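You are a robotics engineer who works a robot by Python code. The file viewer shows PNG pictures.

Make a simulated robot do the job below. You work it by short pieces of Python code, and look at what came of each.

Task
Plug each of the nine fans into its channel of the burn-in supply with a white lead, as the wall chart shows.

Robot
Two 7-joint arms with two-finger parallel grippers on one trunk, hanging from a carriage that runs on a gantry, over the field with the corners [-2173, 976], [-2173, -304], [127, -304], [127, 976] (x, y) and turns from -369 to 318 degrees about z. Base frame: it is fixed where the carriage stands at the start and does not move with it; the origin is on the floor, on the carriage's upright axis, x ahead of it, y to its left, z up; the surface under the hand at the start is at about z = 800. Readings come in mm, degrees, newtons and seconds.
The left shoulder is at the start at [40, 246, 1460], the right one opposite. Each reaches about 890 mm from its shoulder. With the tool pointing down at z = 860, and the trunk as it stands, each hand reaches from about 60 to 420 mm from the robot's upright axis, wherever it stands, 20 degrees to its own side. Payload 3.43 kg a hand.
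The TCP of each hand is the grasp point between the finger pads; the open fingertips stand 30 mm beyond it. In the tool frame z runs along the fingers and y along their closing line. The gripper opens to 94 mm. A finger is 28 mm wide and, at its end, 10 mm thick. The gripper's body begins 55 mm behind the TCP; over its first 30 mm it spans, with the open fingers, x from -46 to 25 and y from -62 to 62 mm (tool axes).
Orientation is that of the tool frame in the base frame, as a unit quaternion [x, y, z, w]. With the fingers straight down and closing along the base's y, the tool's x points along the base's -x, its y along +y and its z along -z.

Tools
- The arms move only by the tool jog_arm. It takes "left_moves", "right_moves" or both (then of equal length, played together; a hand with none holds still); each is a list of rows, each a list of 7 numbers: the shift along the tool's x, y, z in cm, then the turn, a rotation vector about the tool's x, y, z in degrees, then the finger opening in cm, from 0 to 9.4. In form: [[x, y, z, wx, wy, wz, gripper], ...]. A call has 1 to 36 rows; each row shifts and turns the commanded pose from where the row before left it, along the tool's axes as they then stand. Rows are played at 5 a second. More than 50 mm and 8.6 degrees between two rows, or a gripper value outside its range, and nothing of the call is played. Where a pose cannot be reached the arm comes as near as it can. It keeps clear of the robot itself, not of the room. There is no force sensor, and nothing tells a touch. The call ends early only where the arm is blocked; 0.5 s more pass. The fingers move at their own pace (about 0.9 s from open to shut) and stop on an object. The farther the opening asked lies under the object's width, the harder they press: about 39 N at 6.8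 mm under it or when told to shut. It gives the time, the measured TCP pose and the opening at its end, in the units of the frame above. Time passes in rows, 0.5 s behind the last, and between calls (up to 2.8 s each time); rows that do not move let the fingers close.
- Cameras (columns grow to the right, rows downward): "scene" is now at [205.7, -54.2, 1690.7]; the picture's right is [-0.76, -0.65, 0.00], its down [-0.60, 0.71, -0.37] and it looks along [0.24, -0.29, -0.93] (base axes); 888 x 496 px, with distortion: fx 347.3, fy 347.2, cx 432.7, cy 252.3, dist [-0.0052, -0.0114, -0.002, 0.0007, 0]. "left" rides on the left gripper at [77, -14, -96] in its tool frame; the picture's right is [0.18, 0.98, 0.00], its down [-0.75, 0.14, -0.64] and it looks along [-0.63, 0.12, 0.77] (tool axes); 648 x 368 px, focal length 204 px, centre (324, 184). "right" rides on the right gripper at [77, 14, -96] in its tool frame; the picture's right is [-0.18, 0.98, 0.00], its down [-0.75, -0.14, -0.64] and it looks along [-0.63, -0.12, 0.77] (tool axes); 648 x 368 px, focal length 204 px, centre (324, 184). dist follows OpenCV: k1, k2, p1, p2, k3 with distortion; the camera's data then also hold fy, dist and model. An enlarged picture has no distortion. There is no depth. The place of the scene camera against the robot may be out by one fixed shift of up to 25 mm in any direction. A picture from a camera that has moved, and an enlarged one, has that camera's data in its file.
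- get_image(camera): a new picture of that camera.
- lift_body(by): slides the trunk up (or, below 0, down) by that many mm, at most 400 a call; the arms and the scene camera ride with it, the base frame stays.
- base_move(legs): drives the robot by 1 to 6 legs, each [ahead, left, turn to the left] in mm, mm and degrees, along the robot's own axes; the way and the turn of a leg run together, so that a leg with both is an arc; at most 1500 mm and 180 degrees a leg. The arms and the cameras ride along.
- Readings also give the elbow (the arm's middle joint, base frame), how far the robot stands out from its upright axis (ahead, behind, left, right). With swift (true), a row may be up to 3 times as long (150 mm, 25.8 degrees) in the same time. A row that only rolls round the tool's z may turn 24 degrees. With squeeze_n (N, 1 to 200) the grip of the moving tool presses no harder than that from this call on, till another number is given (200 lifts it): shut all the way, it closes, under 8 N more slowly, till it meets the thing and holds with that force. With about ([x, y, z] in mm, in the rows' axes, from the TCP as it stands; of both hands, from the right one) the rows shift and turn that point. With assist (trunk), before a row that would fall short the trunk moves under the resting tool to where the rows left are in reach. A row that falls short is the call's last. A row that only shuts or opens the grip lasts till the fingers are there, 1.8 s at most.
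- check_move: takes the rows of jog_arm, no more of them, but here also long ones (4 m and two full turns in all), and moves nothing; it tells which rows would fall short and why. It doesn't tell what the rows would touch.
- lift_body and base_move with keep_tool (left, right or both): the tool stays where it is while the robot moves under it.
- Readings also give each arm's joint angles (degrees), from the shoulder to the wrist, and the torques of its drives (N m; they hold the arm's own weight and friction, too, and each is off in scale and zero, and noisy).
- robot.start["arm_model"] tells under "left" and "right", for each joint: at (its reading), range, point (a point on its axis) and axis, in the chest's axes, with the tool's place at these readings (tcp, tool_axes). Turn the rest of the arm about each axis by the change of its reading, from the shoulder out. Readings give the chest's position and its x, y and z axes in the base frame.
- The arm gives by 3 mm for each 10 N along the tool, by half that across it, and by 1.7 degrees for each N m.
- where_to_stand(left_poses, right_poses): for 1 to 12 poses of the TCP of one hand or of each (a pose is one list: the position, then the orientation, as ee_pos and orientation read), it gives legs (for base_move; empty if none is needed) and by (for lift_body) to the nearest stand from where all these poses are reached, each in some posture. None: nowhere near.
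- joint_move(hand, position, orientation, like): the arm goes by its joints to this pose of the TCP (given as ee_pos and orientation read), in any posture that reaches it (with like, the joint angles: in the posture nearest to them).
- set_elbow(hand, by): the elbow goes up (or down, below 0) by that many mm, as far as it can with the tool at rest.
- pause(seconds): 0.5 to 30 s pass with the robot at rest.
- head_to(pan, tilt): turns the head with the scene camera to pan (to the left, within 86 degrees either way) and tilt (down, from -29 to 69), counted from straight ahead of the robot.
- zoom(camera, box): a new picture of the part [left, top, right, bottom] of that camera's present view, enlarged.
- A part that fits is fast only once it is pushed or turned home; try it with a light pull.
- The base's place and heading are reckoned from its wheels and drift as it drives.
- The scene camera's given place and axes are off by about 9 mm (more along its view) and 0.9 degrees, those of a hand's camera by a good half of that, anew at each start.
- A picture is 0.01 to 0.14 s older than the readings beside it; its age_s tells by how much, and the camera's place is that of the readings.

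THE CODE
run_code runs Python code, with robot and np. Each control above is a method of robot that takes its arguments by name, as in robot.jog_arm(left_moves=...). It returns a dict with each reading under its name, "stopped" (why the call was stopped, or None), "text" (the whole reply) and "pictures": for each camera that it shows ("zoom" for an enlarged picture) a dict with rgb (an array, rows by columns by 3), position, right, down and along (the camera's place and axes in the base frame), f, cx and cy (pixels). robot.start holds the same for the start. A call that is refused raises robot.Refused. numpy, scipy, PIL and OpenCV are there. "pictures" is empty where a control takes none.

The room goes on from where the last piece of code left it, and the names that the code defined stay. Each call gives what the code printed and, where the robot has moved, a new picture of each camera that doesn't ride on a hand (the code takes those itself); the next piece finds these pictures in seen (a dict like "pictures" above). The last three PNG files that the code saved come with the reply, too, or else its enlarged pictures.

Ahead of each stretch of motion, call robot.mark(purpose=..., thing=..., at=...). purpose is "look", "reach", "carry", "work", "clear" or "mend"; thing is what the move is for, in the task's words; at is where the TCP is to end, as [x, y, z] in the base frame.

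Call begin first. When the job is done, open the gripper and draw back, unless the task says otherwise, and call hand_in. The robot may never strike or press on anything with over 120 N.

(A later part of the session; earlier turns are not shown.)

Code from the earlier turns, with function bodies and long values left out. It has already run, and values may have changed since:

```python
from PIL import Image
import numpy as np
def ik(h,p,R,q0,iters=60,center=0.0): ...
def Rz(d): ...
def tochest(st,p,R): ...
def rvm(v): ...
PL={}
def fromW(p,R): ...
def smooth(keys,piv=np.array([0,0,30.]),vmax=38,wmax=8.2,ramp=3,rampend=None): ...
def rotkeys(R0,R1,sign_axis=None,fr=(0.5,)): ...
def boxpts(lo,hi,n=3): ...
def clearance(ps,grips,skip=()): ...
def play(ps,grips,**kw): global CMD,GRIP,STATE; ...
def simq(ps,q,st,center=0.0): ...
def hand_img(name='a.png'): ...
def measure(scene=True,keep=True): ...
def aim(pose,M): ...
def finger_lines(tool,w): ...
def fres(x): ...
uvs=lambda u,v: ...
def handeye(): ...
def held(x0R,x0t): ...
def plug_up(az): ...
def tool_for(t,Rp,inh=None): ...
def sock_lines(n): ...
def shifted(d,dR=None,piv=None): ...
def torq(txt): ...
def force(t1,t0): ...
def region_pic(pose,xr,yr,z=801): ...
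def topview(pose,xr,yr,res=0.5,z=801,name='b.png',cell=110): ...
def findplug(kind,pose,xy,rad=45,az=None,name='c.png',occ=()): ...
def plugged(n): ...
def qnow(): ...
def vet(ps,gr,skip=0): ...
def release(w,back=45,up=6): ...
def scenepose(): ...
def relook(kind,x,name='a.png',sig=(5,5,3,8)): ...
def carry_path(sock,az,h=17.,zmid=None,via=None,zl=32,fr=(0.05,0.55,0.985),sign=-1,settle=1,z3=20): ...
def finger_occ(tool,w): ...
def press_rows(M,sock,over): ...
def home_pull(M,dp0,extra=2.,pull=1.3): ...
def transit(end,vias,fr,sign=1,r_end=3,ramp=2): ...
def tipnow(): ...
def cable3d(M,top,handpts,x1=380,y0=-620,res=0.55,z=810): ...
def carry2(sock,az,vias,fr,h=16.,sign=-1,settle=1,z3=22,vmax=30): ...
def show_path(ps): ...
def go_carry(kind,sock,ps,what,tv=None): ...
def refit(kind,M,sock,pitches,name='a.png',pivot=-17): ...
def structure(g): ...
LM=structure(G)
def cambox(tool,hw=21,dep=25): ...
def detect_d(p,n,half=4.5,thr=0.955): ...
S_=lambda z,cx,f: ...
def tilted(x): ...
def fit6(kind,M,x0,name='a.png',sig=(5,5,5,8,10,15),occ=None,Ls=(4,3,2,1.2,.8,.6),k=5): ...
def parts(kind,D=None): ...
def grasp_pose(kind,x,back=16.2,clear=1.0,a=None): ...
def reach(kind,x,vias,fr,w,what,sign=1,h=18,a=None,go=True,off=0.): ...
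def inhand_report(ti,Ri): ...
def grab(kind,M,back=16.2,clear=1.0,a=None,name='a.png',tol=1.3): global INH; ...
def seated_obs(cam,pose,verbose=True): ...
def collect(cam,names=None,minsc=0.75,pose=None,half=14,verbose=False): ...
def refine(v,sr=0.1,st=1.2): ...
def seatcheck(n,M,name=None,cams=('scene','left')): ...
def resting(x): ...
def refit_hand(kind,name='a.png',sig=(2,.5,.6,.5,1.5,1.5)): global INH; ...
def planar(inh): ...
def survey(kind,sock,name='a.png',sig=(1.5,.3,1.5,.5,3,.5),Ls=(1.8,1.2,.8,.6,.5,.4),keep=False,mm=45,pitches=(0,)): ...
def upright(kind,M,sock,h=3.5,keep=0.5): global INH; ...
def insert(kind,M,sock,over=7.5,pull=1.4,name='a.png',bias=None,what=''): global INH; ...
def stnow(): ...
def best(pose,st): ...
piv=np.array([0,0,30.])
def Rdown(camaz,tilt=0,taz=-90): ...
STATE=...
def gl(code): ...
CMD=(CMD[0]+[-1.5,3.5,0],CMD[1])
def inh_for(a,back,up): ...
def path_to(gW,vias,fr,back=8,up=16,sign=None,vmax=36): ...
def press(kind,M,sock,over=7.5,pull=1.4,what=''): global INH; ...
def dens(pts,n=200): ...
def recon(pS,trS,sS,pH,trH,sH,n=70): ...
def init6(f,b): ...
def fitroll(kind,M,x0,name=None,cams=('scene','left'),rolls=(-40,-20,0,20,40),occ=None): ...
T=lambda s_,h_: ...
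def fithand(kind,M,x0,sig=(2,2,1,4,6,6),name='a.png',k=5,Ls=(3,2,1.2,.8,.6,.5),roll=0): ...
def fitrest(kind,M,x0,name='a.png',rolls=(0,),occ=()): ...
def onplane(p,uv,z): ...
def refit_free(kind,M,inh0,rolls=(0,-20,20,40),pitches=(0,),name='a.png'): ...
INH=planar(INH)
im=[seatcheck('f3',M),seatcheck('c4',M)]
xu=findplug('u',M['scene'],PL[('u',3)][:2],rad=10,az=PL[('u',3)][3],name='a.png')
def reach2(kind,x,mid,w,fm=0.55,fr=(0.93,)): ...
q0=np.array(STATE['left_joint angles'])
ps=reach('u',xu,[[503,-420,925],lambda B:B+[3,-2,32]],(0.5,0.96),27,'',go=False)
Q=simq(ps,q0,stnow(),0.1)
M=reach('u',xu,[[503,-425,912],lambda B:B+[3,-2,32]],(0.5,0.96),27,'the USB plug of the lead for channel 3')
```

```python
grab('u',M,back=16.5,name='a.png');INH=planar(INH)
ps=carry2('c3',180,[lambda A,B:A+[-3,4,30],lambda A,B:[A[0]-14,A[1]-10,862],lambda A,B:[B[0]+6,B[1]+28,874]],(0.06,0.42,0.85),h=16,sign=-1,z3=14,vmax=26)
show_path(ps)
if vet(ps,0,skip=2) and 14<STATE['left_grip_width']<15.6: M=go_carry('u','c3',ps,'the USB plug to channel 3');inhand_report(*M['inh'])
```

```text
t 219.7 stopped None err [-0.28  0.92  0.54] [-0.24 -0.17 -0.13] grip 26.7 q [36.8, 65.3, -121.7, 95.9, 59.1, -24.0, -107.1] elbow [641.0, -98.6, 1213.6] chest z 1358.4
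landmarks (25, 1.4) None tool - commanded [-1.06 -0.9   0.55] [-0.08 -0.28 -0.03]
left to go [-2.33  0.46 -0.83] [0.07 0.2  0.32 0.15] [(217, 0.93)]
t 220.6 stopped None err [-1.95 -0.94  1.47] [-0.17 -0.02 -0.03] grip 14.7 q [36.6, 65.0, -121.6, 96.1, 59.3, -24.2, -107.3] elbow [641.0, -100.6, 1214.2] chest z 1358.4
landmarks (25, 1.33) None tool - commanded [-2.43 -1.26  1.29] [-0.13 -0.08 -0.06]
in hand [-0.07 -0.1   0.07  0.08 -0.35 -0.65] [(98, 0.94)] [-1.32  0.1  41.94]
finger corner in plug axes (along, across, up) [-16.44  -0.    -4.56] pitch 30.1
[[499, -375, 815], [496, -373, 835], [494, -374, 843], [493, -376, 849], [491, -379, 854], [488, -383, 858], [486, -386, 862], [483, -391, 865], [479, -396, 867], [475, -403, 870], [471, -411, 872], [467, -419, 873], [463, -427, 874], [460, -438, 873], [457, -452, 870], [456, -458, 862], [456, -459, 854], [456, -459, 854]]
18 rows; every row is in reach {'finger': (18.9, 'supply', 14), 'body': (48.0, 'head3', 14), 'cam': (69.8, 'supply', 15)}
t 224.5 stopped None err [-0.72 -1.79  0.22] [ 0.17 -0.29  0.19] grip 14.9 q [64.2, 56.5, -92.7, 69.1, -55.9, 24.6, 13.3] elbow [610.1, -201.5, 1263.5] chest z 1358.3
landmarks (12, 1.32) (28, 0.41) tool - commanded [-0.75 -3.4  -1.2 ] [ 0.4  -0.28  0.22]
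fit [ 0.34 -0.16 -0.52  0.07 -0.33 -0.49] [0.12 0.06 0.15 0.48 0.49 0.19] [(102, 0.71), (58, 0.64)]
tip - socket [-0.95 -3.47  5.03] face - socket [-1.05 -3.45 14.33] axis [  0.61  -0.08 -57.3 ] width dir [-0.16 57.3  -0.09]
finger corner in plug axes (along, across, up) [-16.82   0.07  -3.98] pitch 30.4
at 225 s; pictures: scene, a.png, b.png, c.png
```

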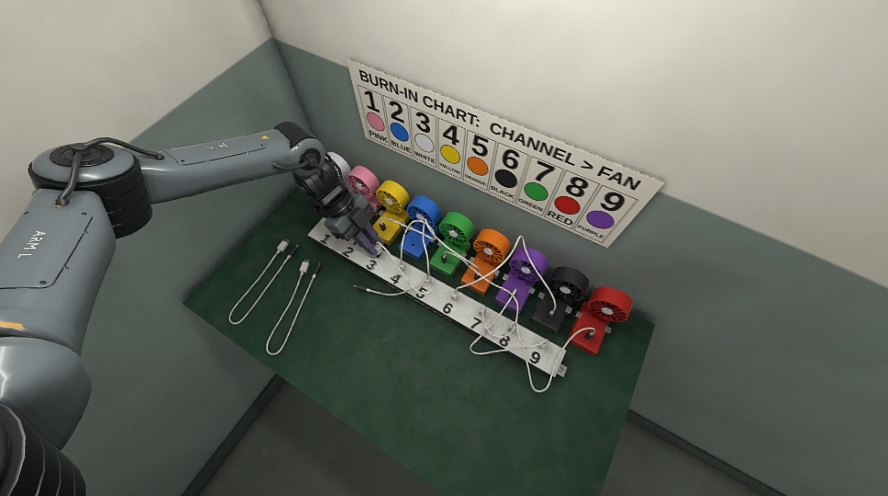

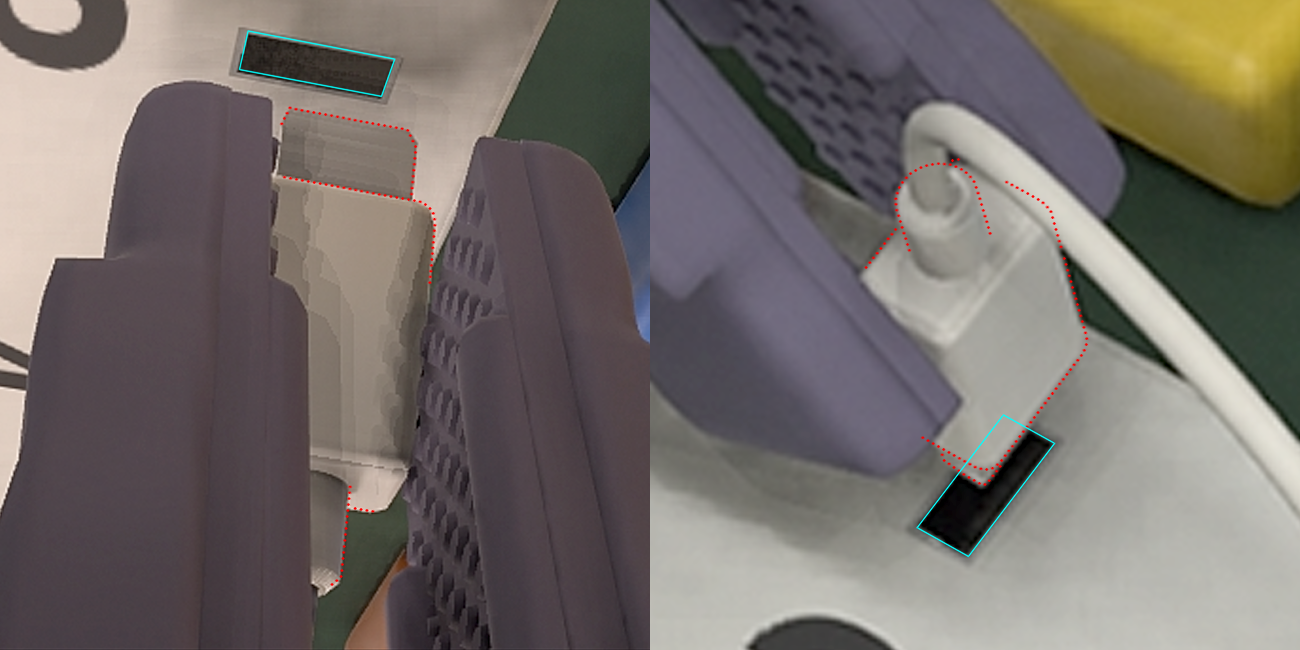

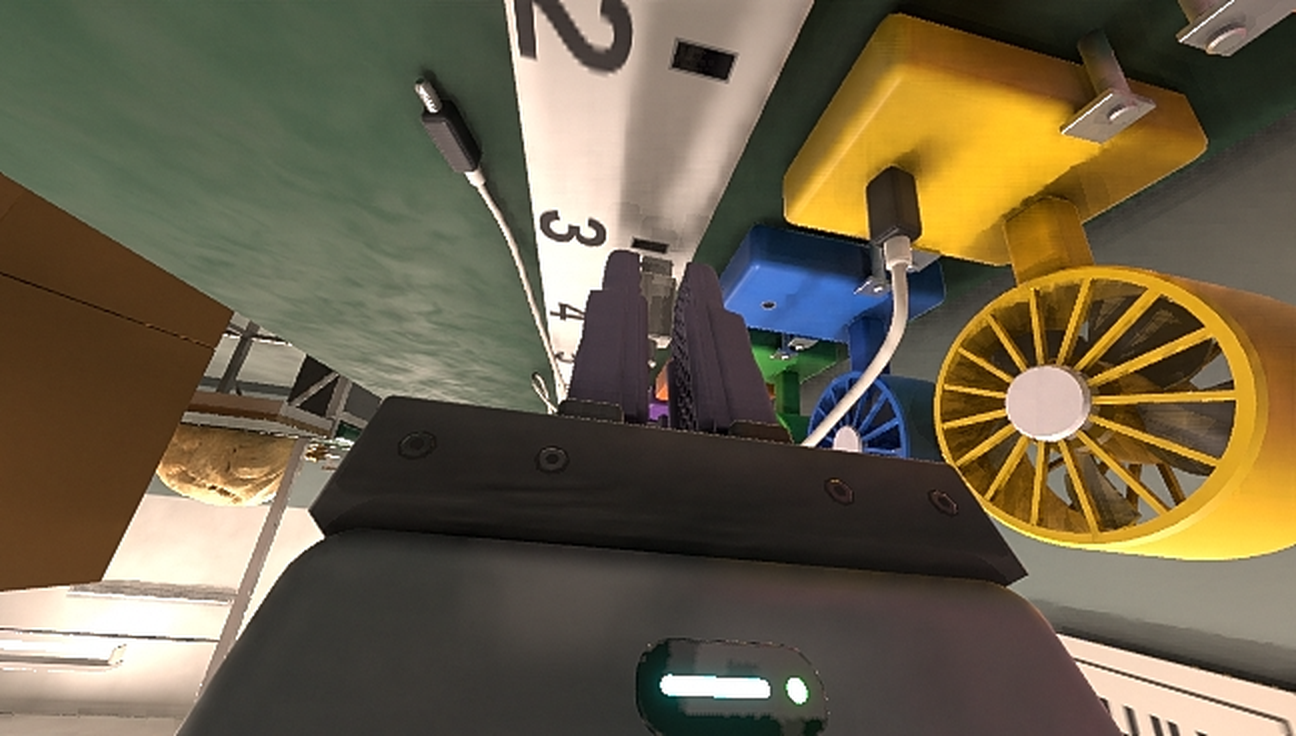

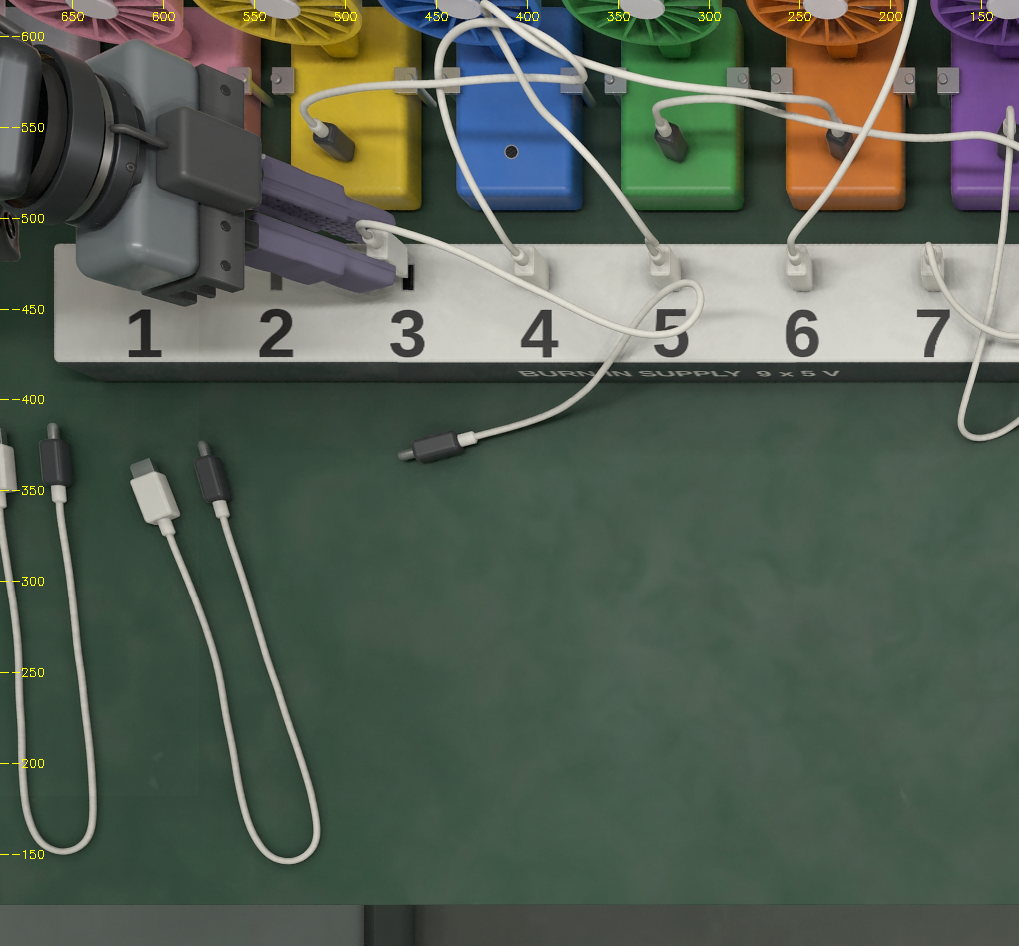

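```python
def centre(kind,M,sock,h=2.5,bias=np.zeros(3)):
    global INH
    INH=M['inh'];d=LM[sock]+bias+[0,0,h]-M['tip'];play([shifted(d*0.8),shifted(d)],0);return survey(kind,sock,sig=(1,.3,1,.5,1,.5))
M=centre('u',M,'c3')
if np.abs((M['tip']-LM['c3'])[:2]).max()<2: M=insert('u',M,'c3',over=7.5,what='USB plug into channel 3');inhand_report(*M['inh'])
```

```text
t 225.3 stopped None err [-1.37  0.05  1.15] [ 0.17 -0.29  0.19] grip 14.9 q [63.8, 57.2, -92.6, 69.8, -55.5, 24.3, 13.3] elbow [616.1, -202.6, 1264.3] chest z 1358.3
landmarks (12, 1.41) (29, 1.07) tool - commanded [-0.12 -2.55 -0.24] [ 0.35 -0.3   0.2 ]
fit [-0.07  0.02  0.13  0.05 -0.27 -0.07] [0.12 0.06 0.15 0.47 0.4  0.19] [(102, 0.85), (58, 0.67)]
tip - socket [0.85 0.82 3.52] face - socket [ 0.7   0.85 12.81] axis [  0.9   -0.2  -57.29] width dir [-0.08 57.3  -0.2 ]
t 227.4 stopped None err [-0.92 -0.44 -1.14] [ 0.14 -0.41  0.08] grip 14.9 q [62.6, 55.8, -92.7, 67.8, -54.6, 24.4, 12.5] elbow [604.8, -206.5, 1256.9] chest z 1358.0
force [-2.82  0.62  1.14]
landmarks (12, 1.23) (27, 0.43) tool - commanded [-0.38 -2.67 -1.56] [ 0.26 -0.49  0.09]
fit [-0.01  0.12 -0.    0.05  0.16  0.2 ] [0.2  0.09 0.25 0.48 0.87 0.26] [(67, 0.87), (50, 0.52)]
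tip - socket [-0.15  0.04 -9.28] face - socket [-0.3   0.06  0.02] axis [  0.93  -0.09 -57.29] width dir [ 0.08 57.3  -0.09]
give [-0.25 -0.12 -1.32]
finger corner in plug axes (along, across, up) [-16.75  -0.06  -4.09] pitch 30.5
at 227 s; pictures: scene, a.png
```

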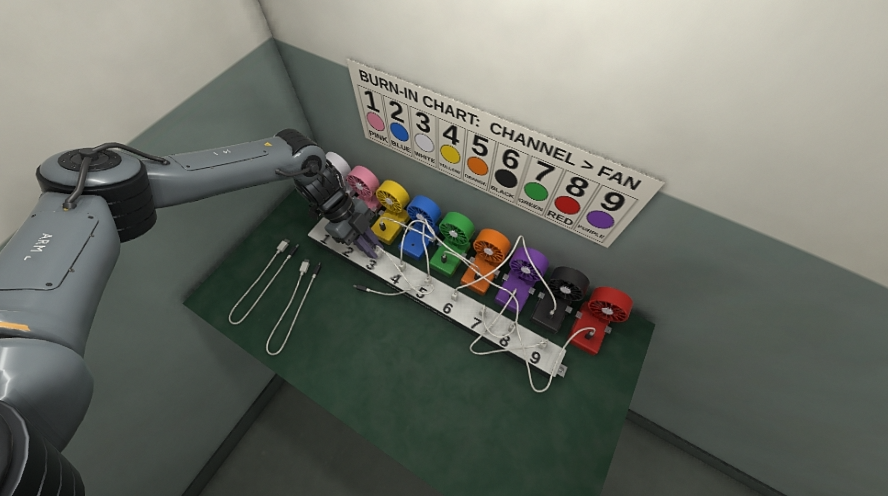

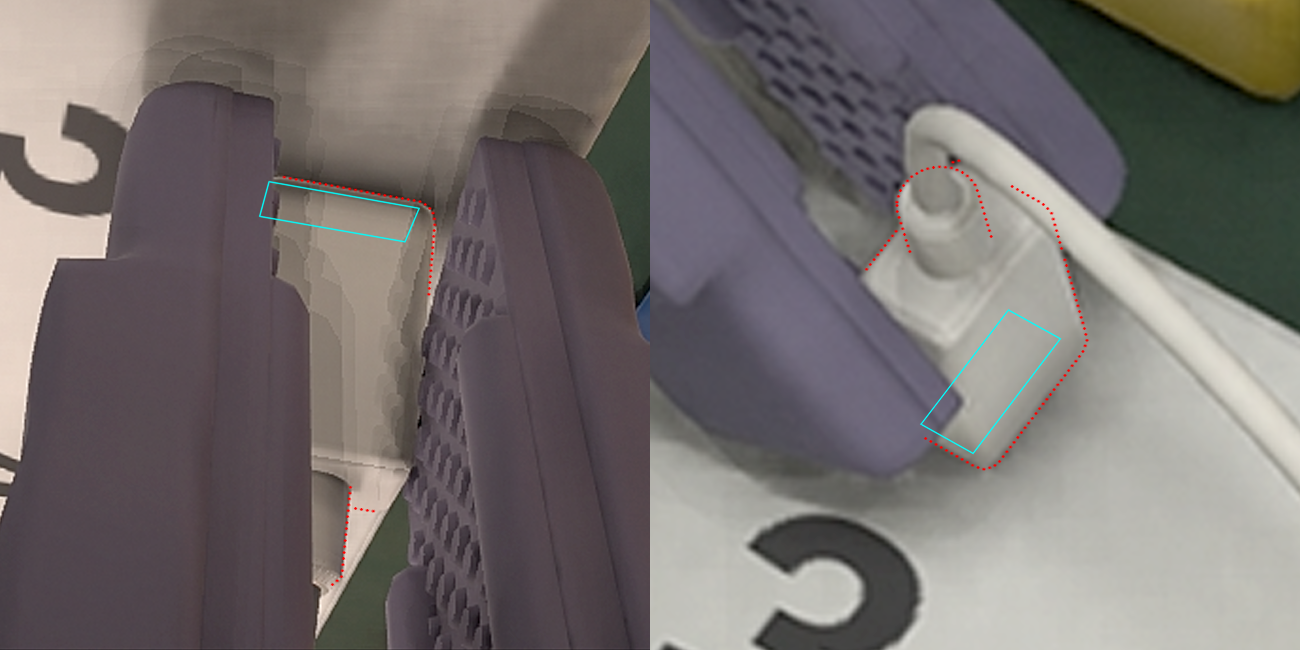

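```python
x3b,im=fitroll('b',M,np.array([462,-372,801,13,12,0.]),name='a.png',rolls=(-30,-10,10,30));print(x3b)
release(24,back=60);plugged('c3')
M=measure(keep=False);hand_img('b.png');topview(M['scene'],(280,560),(-520,-320),0.25,name='c.png',z=830)
```

```text
99 [ 465.1 -374.   801.1   13.1    2.3  -28. ] [(89, 0.75), (250, 0.32)]
   148 [ 465.6 -373.5  801.1   14.3    0.3   -2.1] [(89, 0.93), (252, 0.65)]
   60 [ 464.1 -373.6  801.5   11.1   10.6   25.7] [(88, 0.49), (256, 0.17)]
   56 [ 463.7 -373.7  801.8   11.2   10.2   40.7] [(87, 0.46), (256, 0.16)]
[ 465.57 -373.54  801.14   14.31    0.35   -2.13]
t 229.3 stopped None err [-1.78 -0.84  2.43] [-0.3  -0.04  0.2 ] grip 23.8 q [69.8, 61.9, -93.9, 72.6, -60.1, 26.8, 12.1] elbow [631.6, -187.3, 1290.1] chest z 1358.0
landmarks (10, 0.9) (29, 0.45) tool - commanded [-0.72 -1.8   1.22] [-0.06 -0.07  0.15]
at 229 s; pictures: scene, a.png, b.png, c.png
```

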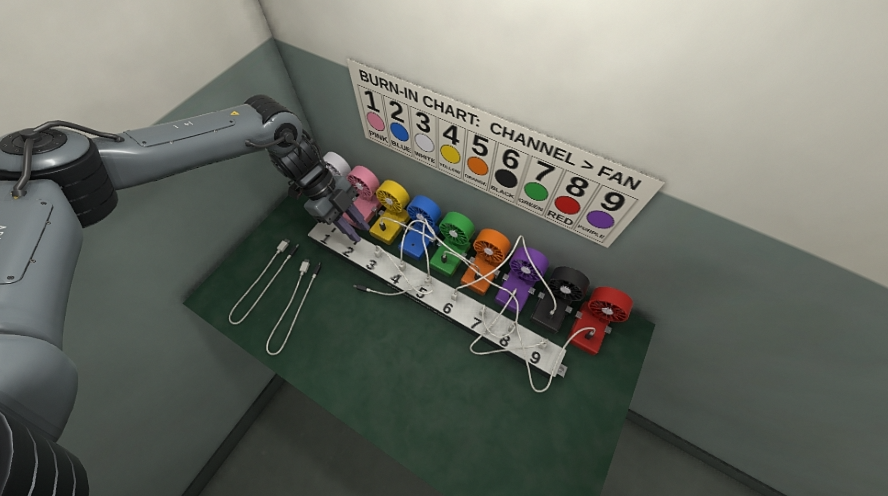

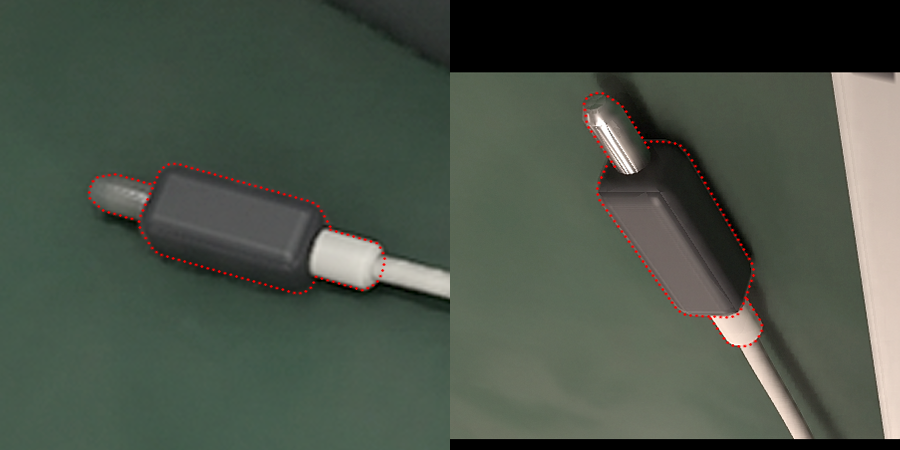

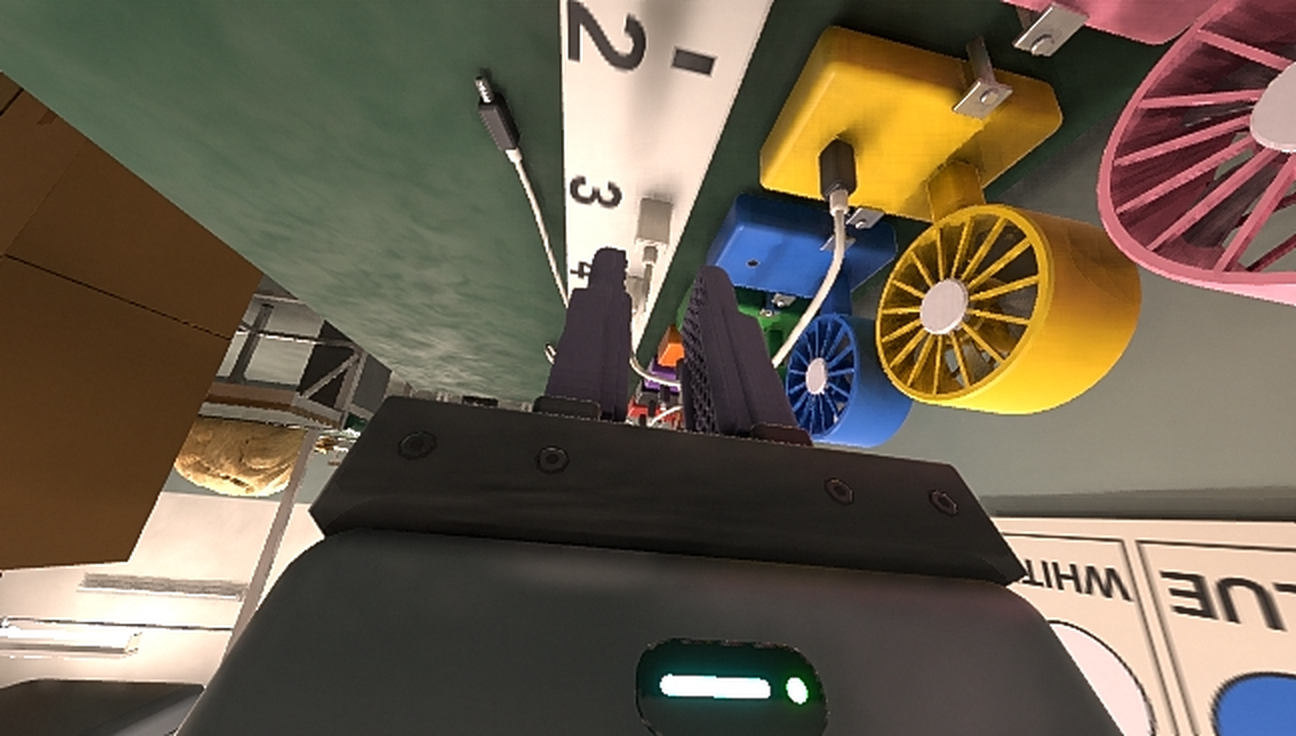

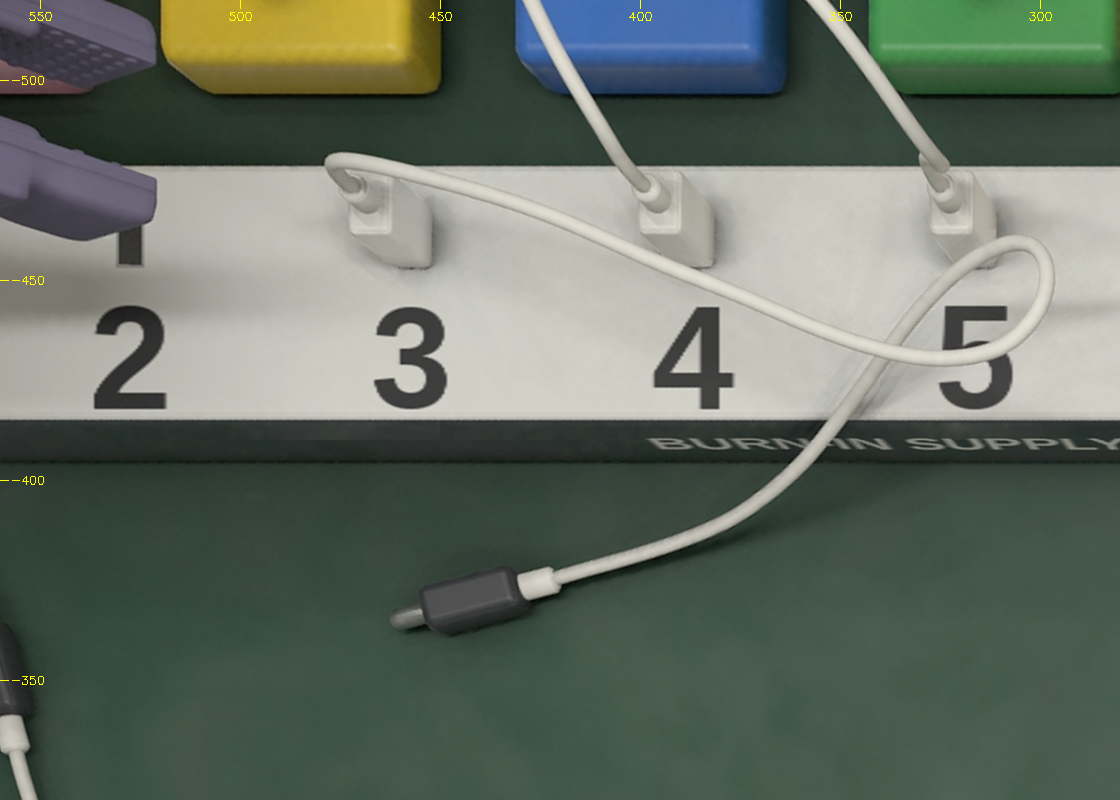

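```python
x3b=fit6('b',M,x3b,sig=(2,2,1,3,3,5),name='a.png',Ls=(2,1.2,.8,.6));xt=x3b.copy();xt[2]=800.75;xt[4]=0;xt[5]=0
q0=np.array(STATE['left_joint angles'])
for a,dy in((44,-3),(48,-3),(52,-3),(48,-7)):
    Rp,tp,_=tilted(xt+[0,0,0,dy,0,0]);IN=inh_for(a,27.5*np.sin(np.radians(a))+2.6,-4.5);gW=tool_for(tp,Rp,IN);p,R=gW
    ps=path_to(gW,[[476,-420,915],lambda B:B+[0,-2,40]],(0.35,0.9),back=4,up=18);p2=ps+smooth([ps[-1],fromW(*gW)],vmax=12,ramp=1,rampend=2)
    print(a,dy,end=' ');vet(p2,20);print('  ',simq(p2,q0,stnow(),0.1).round()[-1],[(n_,(R.T@(LM[n_]+o_-p)).round().tolist()) for n_ in('c4','c3') for o_ in([0,0,35],[5,8,26])])
    print('  ',clearance([fromW(*tool_for(LM['f1'],plug_up(-95),IN))],[13]))
```

```text
fit6 [ 465.63 -373.48  801.15   14.49    0.16   -0.38] [0.12 0.08 0.15 0.24 0.4  1.8 ] [(89, 0.87), (198, 0.79)]
44 -3 15 rows; every row is in reach {'finger': (1.5, 'table', 14), 'body': (-4.4, 'plug_c5', 14), 'cam': (71.9, 'plug_c4', 14)}
   [  73.   13. -135.   69.  -84.  -12.   79.    2.] [('c4', [-12.0, 68.0, -75.0]), ('c4', [-14.0, 61.0, -64.0]), ('c3', [36.0, 82.0, -25.0]), ('c3', [34.0, 75.0, -14.0])]
   {'finger': (3.0, 'base1', 0), 'body': (42.1, 'supply', 0), 'cam': (33.2, 'supply', 0)}
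48 -3 15 rows; every row is in reach {'finger': (1.5, 'table', 14), 'body': (-3.4, 'plug_c4', 10), 'cam': (75.7, 'plug_c4', 14)}
   [  73.   17. -130.   72.  -83.  -15.   78.    0.] [('c4', [-18.0, 68.0, -74.0]), ('c4', [-20.0, 61.0, -63.0]), ('c3', [33.0, 82.0, -28.0]), ('c3', [31.0, 75.0, -17.0])]
   {'finger': (3.0, 'base1', 0), 'body': (37.3, 'supply', 0), 'cam': (27.8, 'supply', 0)}
52 -3 15 rows; every row is in reach {'finger': (1.5, 'table', 14), 'body': (-3.7, 'plug_c4', 14), 'cam': (77.8, 'plug_c3', 14)}
   [  73.   21. -127.   76.  -81.  -17.   77.    0.] [('c4', [-25.0, 68.0, -72.0]), ('c4', [-25.0, 61.0, -61.0]), ('c3', [29.0, 82.0, -30.0]), ('c3', [29.0, 75.0, -19.0])]
   {'finger': (3.0, 'base1', 0), 'body': (32.3, 'supply', 0), 'cam': (23.6, 'supply', 0)}
48 -7 15 rows; every row is in reach {'finger': (1.5, 'table', 14), 'body': (2.5, 'plug_c4', 10), 'cam': (80.0, 'plug_c3', 14)}
   [  73.   18. -130.   75.  -83.  -18.   77.    0.] [('c4', [-15.0, 74.0, -70.0]), ('c4', [-16.0, 67.0, -60.0]), ('c3', [37.0, 83.0, -24.0]), ('c3', [35.0, 76.0, -13.0])]
   {'finger': (3.0, 'base1', 0), 'body': (37.3, 'supply', 0), 'cam': (27.8, 'supply', 0)}
at 229 s; pictures: scene, a.png
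```

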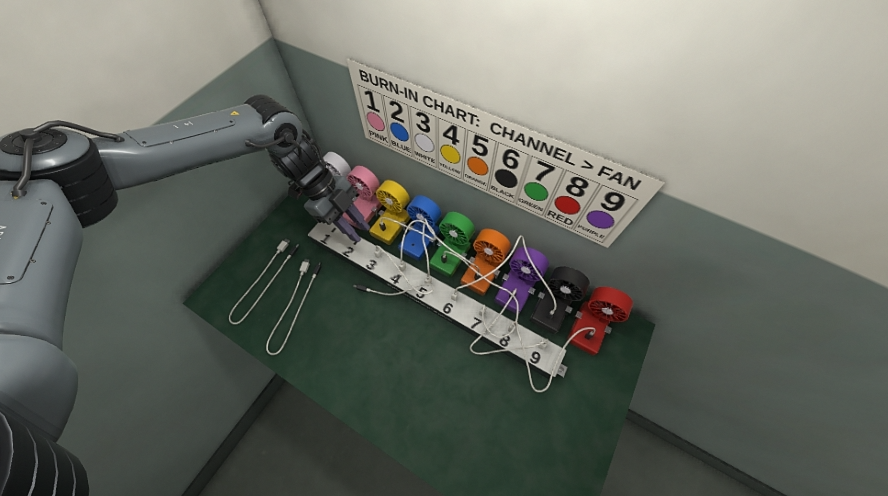

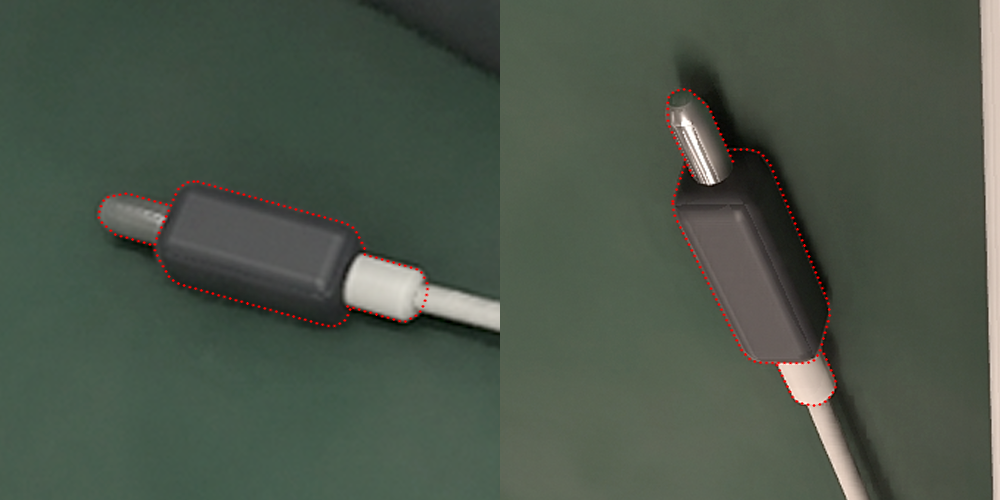

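```python
Rp,tp,_=tilted(xt+[0,0,0,-7,0,0]);IN3=inh_for(47,22.6,-4.6)
def grasp_yawed(xt,dy,IN,rollx=0):
    R0,t0,_=tilted(xt);pc=t0+R0@[-18,0,0];R1=Rz(dy)@R0@rvm([rollx,0,0]);return tool_for(pc-R1@[-18,0,0],R1,IN)
gW=grasp_yawed(xt,-7,IN3)
ps=path_to(gW,[[478,-412,915],lambda B:B+[0,6,40]],(0.35,0.9),back=4,up=16);ps=[(p+[1.5,2,0],R) if i>=len(ps)-4 else (p,R) for i,(p,R) in enumerate(ps)]
if vet(ps,20):
    robot.mark(purpose='reach',thing='the barrel plug of the lead in channel 3',at=fromW(*gW)[0].tolist());play(ps,20)
    M=measure(keep=False);x6,im=fitroll('b',M,xt,name='a.png',rolls=(-30,0,30));print(x6-xt);hand_img('b.png')
```

```text
12 rows; every row is in reach {'finger': (7.3, 'supply', 11), 'body': (2.3, 'plug_c4', 11), 'cam': (91.0, 'plug_c4', 11)}
t 232.0 stopped None err [-0.4   0.33  0.84] [ 0.05 -0.15 -0.08] grip 19.4 q [78.9, 14.7, -138.4, 79.9, -80.6, -11.2, 81.9] elbow [409.0, -330.7, 1270.9] chest z 1357.6
landmarks (10, 0.35) (19, 0.34) tool - commanded [-2.57 -1.47 -0.15] [0.15 0.   0.06]
   85 [ 466.2 -373.3  800.6   12.2    1.8  -15.3] [(13, 0.77), (144, 0.75)]
   96 [ 466.1 -373.3  801.1   12.1    2.3   -2.5] [(13, 1.0), (149, 0.83)]
   80 [ 466.1 -373.3  800.9   12.1    2.2    5.1] [(12, 1.0), (148, 0.68)]
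[ 0.43  0.17  0.31 -2.39  2.3  -2.52]
at 232 s; pictures: scene, a.png, b.png
```

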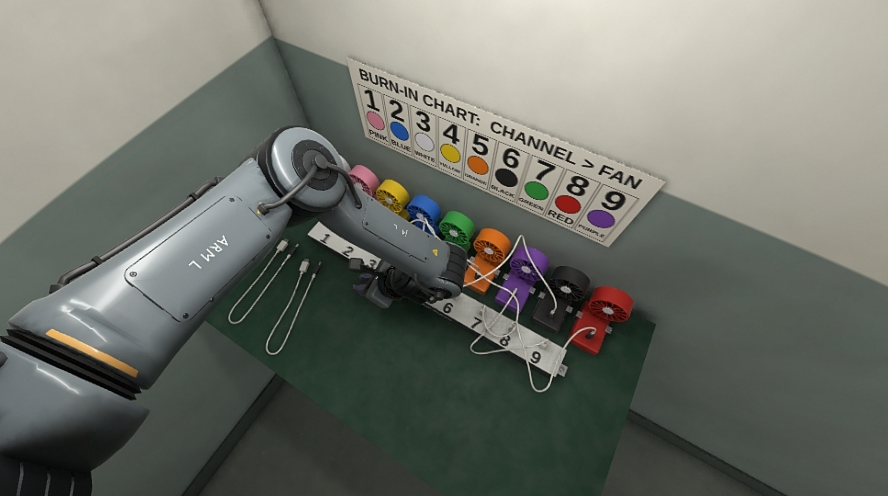

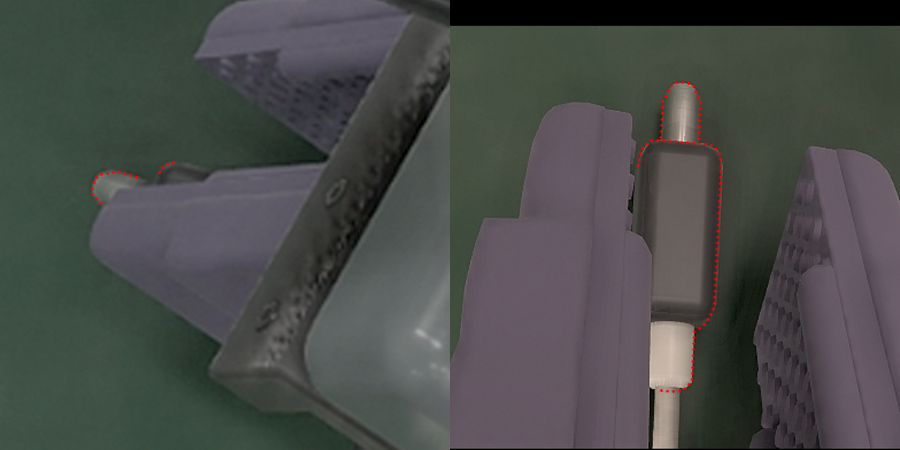

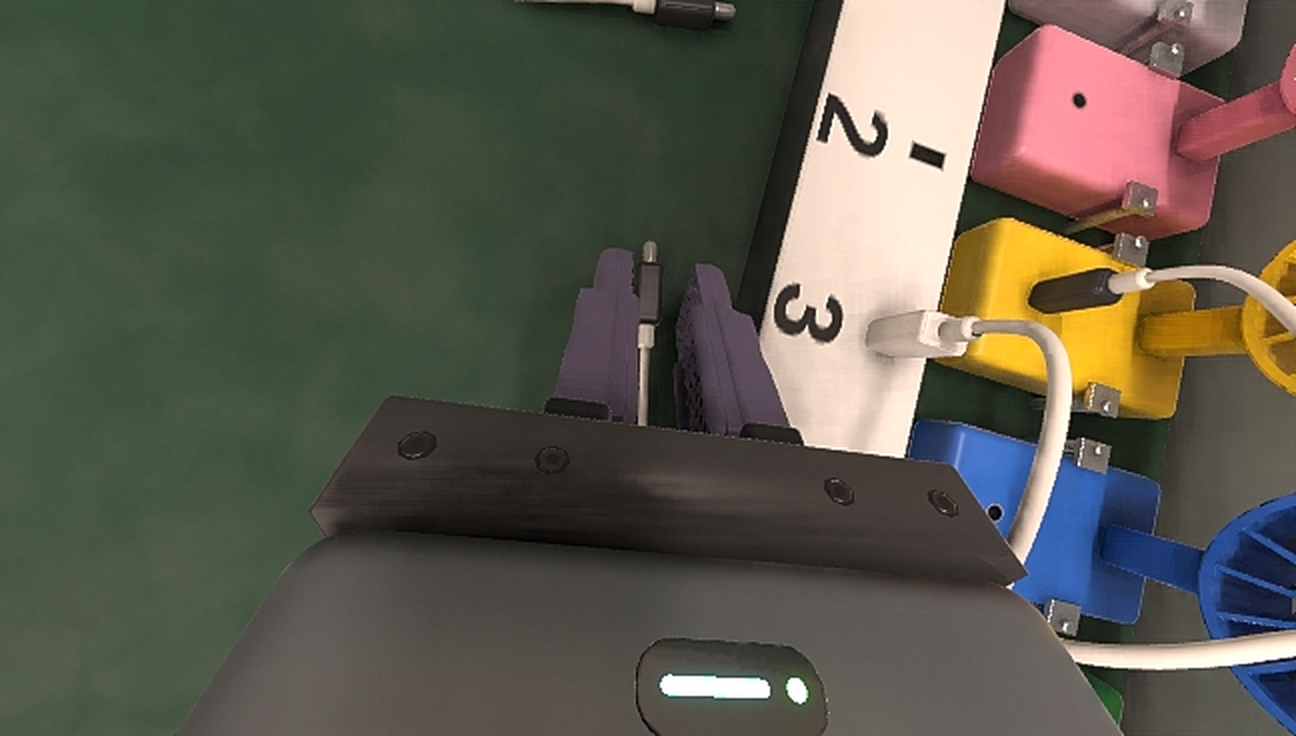

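```python
xt=x6.copy();xt[2]=800.85;xt[4]=1;xt[5]=0
gW=grasp_yawed(xt,-4.5,inh_for(46,22.4,-4.7));tg=aim(gW,M);ps=smooth([CMD,tg],vmax=9,ramp=1,rampend=2)
print(clearance([fromW(*gW)],[19.5]))
play(ps,20);M=measure(scene=False,keep=False);x7,inh=fithand('b',M,xt,sig=(3,3,.5,4,2,15))
```

```text
{'finger': (1.7, 'table', 0), 'body': (1.4, 'plug_c4', 0), 'cam': (78.5, 'plug_c4', 0)}
t 233.0 stopped None err [-1.97  0.12  0.92] [ 0.2  -0.15 -0.13] grip 19.4 q [76.5, 13.9, -139.0, 76.4, -79.0, -11.7, 80.5] elbow [407.5, -332.5, 1255.8] chest z 1357.6
landmarks (10, 0.53) None tool - commanded [-3.38 -1.91  0.13] [ 0.29 -0.04  0.01]
fit [ 466.41 -373.29  800.76   11.16    2.02    4.51] [0.19 0.07 0.45 0.27 1.19 1.83] [(176, 0.73)] moved [ 0.34  0.01 -0.09 -0.94  1.02  4.51]
finger corner in plug axes (along, across, up) [-23.49  -0.56  -4.73] pitch 44.9
at 233 s; pictures: scene, a.png
```

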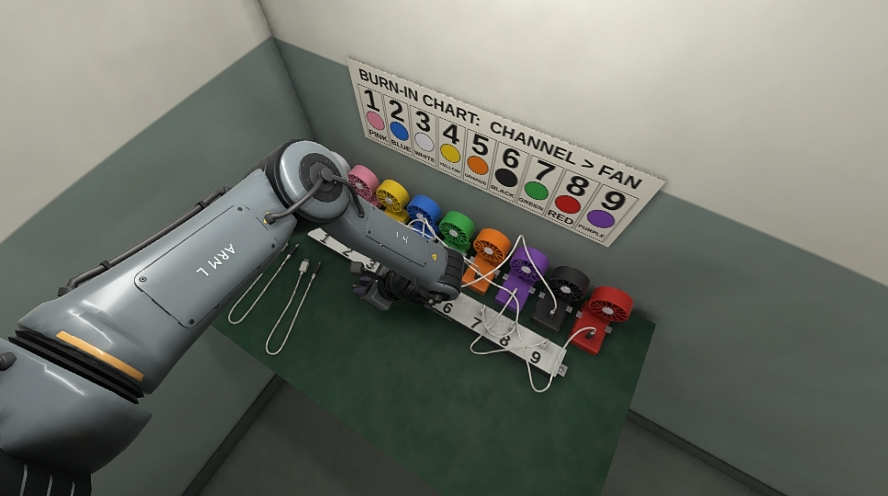

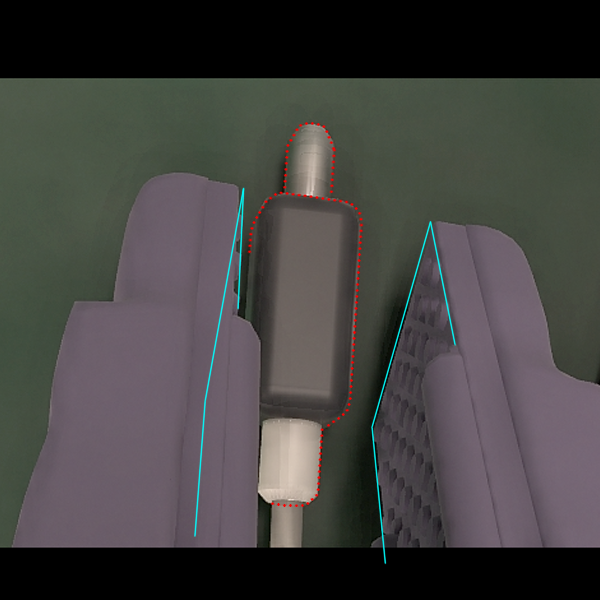

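```python
tg=shifted([1.0,0.5,-0.2]);play([tg,tg],[20,0])
INH=planar(inh_for(45,22.5,-4.8));refit_hand('b');INH=planar(INH)
ps=carry2('f1',-98,[lambda A,B:A+[8,2,36],[520,-400,890],[590,-470,915],[655,-520,895]],(0.1,0.42,0.75,0.95),h=16,sign=0,z3=22,vmax=28)
show_path(ps);ok=vet(ps,0,skip=3);Q=simq(ps,np.array(STATE['left_joint angles']),stnow(),0.1);print(Q.round()[::3])
def armx(ps):
    st=stnow();q=np.array(STATE['left_joint angles']);o=[]
    for pose in ps:
        q,e,J=ik('left',*tochest(st,*pose),q,25,0.1);o.append((J@Rz(st[3]).T+st[:3])[3:,0].max())
    return np.round(o)
print(armx(ps))
```

```text
t 234.2 stopped None err [-1.97  0.92  0.62] [ 0.2  -0.15 -0.13] grip 10.8 q [76.6, 14.1, -139.0, 76.6, -79.0, -11.9, 80.5] elbow [405.2, -332.9, 1255.0] chest z 1357.5
landmarks (10, 0.42) None tool - commanded [-3.52 -1.86  0.39] [ 0.28 -0.06  0.01]
in hand [ 0.44 -0.14  0.05  0.06  0.53  0.82] [(92, 0.74)] [ 6.15  0.14 42.79]
finger corner in plug axes (along, across, up) [-22.89   0.46  -5.06] pitch 44.5
[[473, -371, 815], [479, -370, 839], [486, -373, 854], [495, -379, 867], [506, -388, 879], [517, -398, 888], [530, -409, 896], [545, -425, 904], [562, -443, 910], [580, -461, 914], [599, -478, 914], [620, -495, 910], [641, -511, 903], [661, -523, 890], [673, -530, 866], [676, -531, 849], [676, -531, 840], [676, -531, 840]]
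18 rows; every row is in reach {'finger': (20.0, 'base1', 14), 'body': (38.1, 'wallX', 13), 'cam': (46.6, 'supply', 13)}
[[  76.   20. -133.   80.  -82.  -17.   81.    0.]
 [  84.   44. -121.  100.  -77.  -25.   87.    0.]
 [  76.   67. -102.  106.  -65.  -27.   80.    0.]
 [  62.   79.  -87.  101.  -44.  -18.   74.    0.]
 [  48.   79.  -79.   87.  -22.   -3.   76.    0.]
 [  37.   71.  -74.   70.   -9.    7.   78.    0.]]
[439. 481. 523. 562. 596. 624. 644. 658. 666. 671. 674. 674. 672. 686. 695. 697. 698. 698.]
at 234 s; pictures: scene, a.png
```

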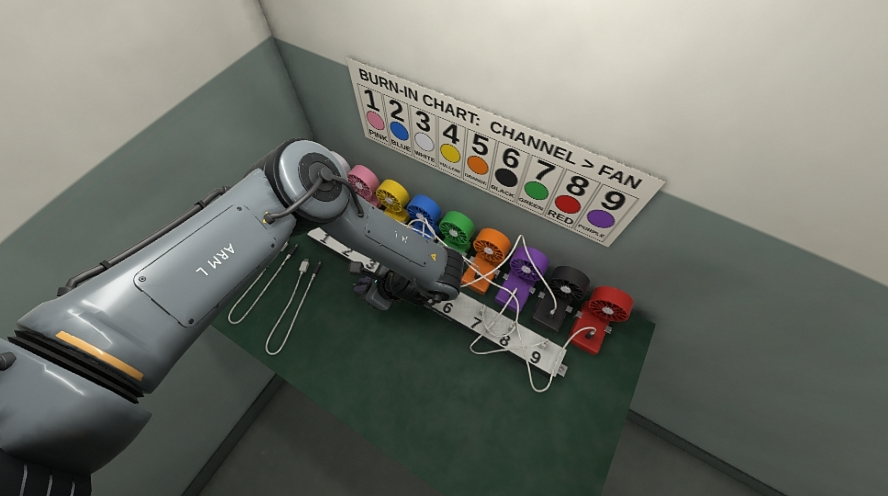

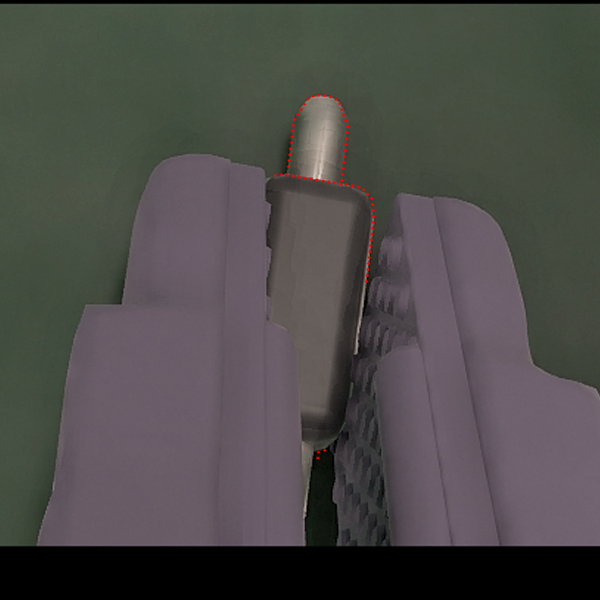

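```python
ps=carry2('f1',-93,[lambda A,B:A+[8,2,36],[520,-400,890],[590,-470,915],[655,-520,895]],(0.1,0.42,0.75,0.95),h=16,sign=0,z3=22,vmax=28)
ps=[(p+np.array([2,1.2,0])*min(1,i/10),R) for i,(p,R) in enumerate(ps)]
TV=((300,790),(-620,-100))
if vet(ps,0,skip=3): M=go_carry('b','f1',ps,'the barrel plug of channel 3 to the white fan');inhand_report(*M['inh'])
```

```text
19 rows; every row is in reach {'finger': (20.0, 'base1', 15), 'body': (55.7, 'wallX', 15), 'cam': (43.9, 'supply', 15)}
t 238.2 stopped None err [-1.31  0.5   1.72] [0.27 0.   0.02] grip 10.8 q [67.0, 69.1, -121.2, 71.2, 7.0, 1.5, 98.6] elbow [650.3, -139.9, 1287.3] chest z 1360.7
landmarks (2, 0.05) (33, 0.43) tool - commanded [-2.08 -0.18 -1.29] [ 0.22 -0.04  0.01]
fit [-0.06 -0.01  0.02 -0.04 -0.18 -0.26] [0.19 0.09 0.36 0.49 0.69 0.34] [(86, 0.83), (23, 0.83)]
tip - socket [0.05 1.26 5.11] face - socket [-0.    1.19 14.66] axis [  0.32   0.39 -57.3 ] width dir [-57.22   2.96  -0.3 ]
finger corner in plug axes (along, across, up) [-22.85  -0.05  -5.03] pitch 44.7
at 238 s; pictures: scene, a.png, b.png, c.png
```

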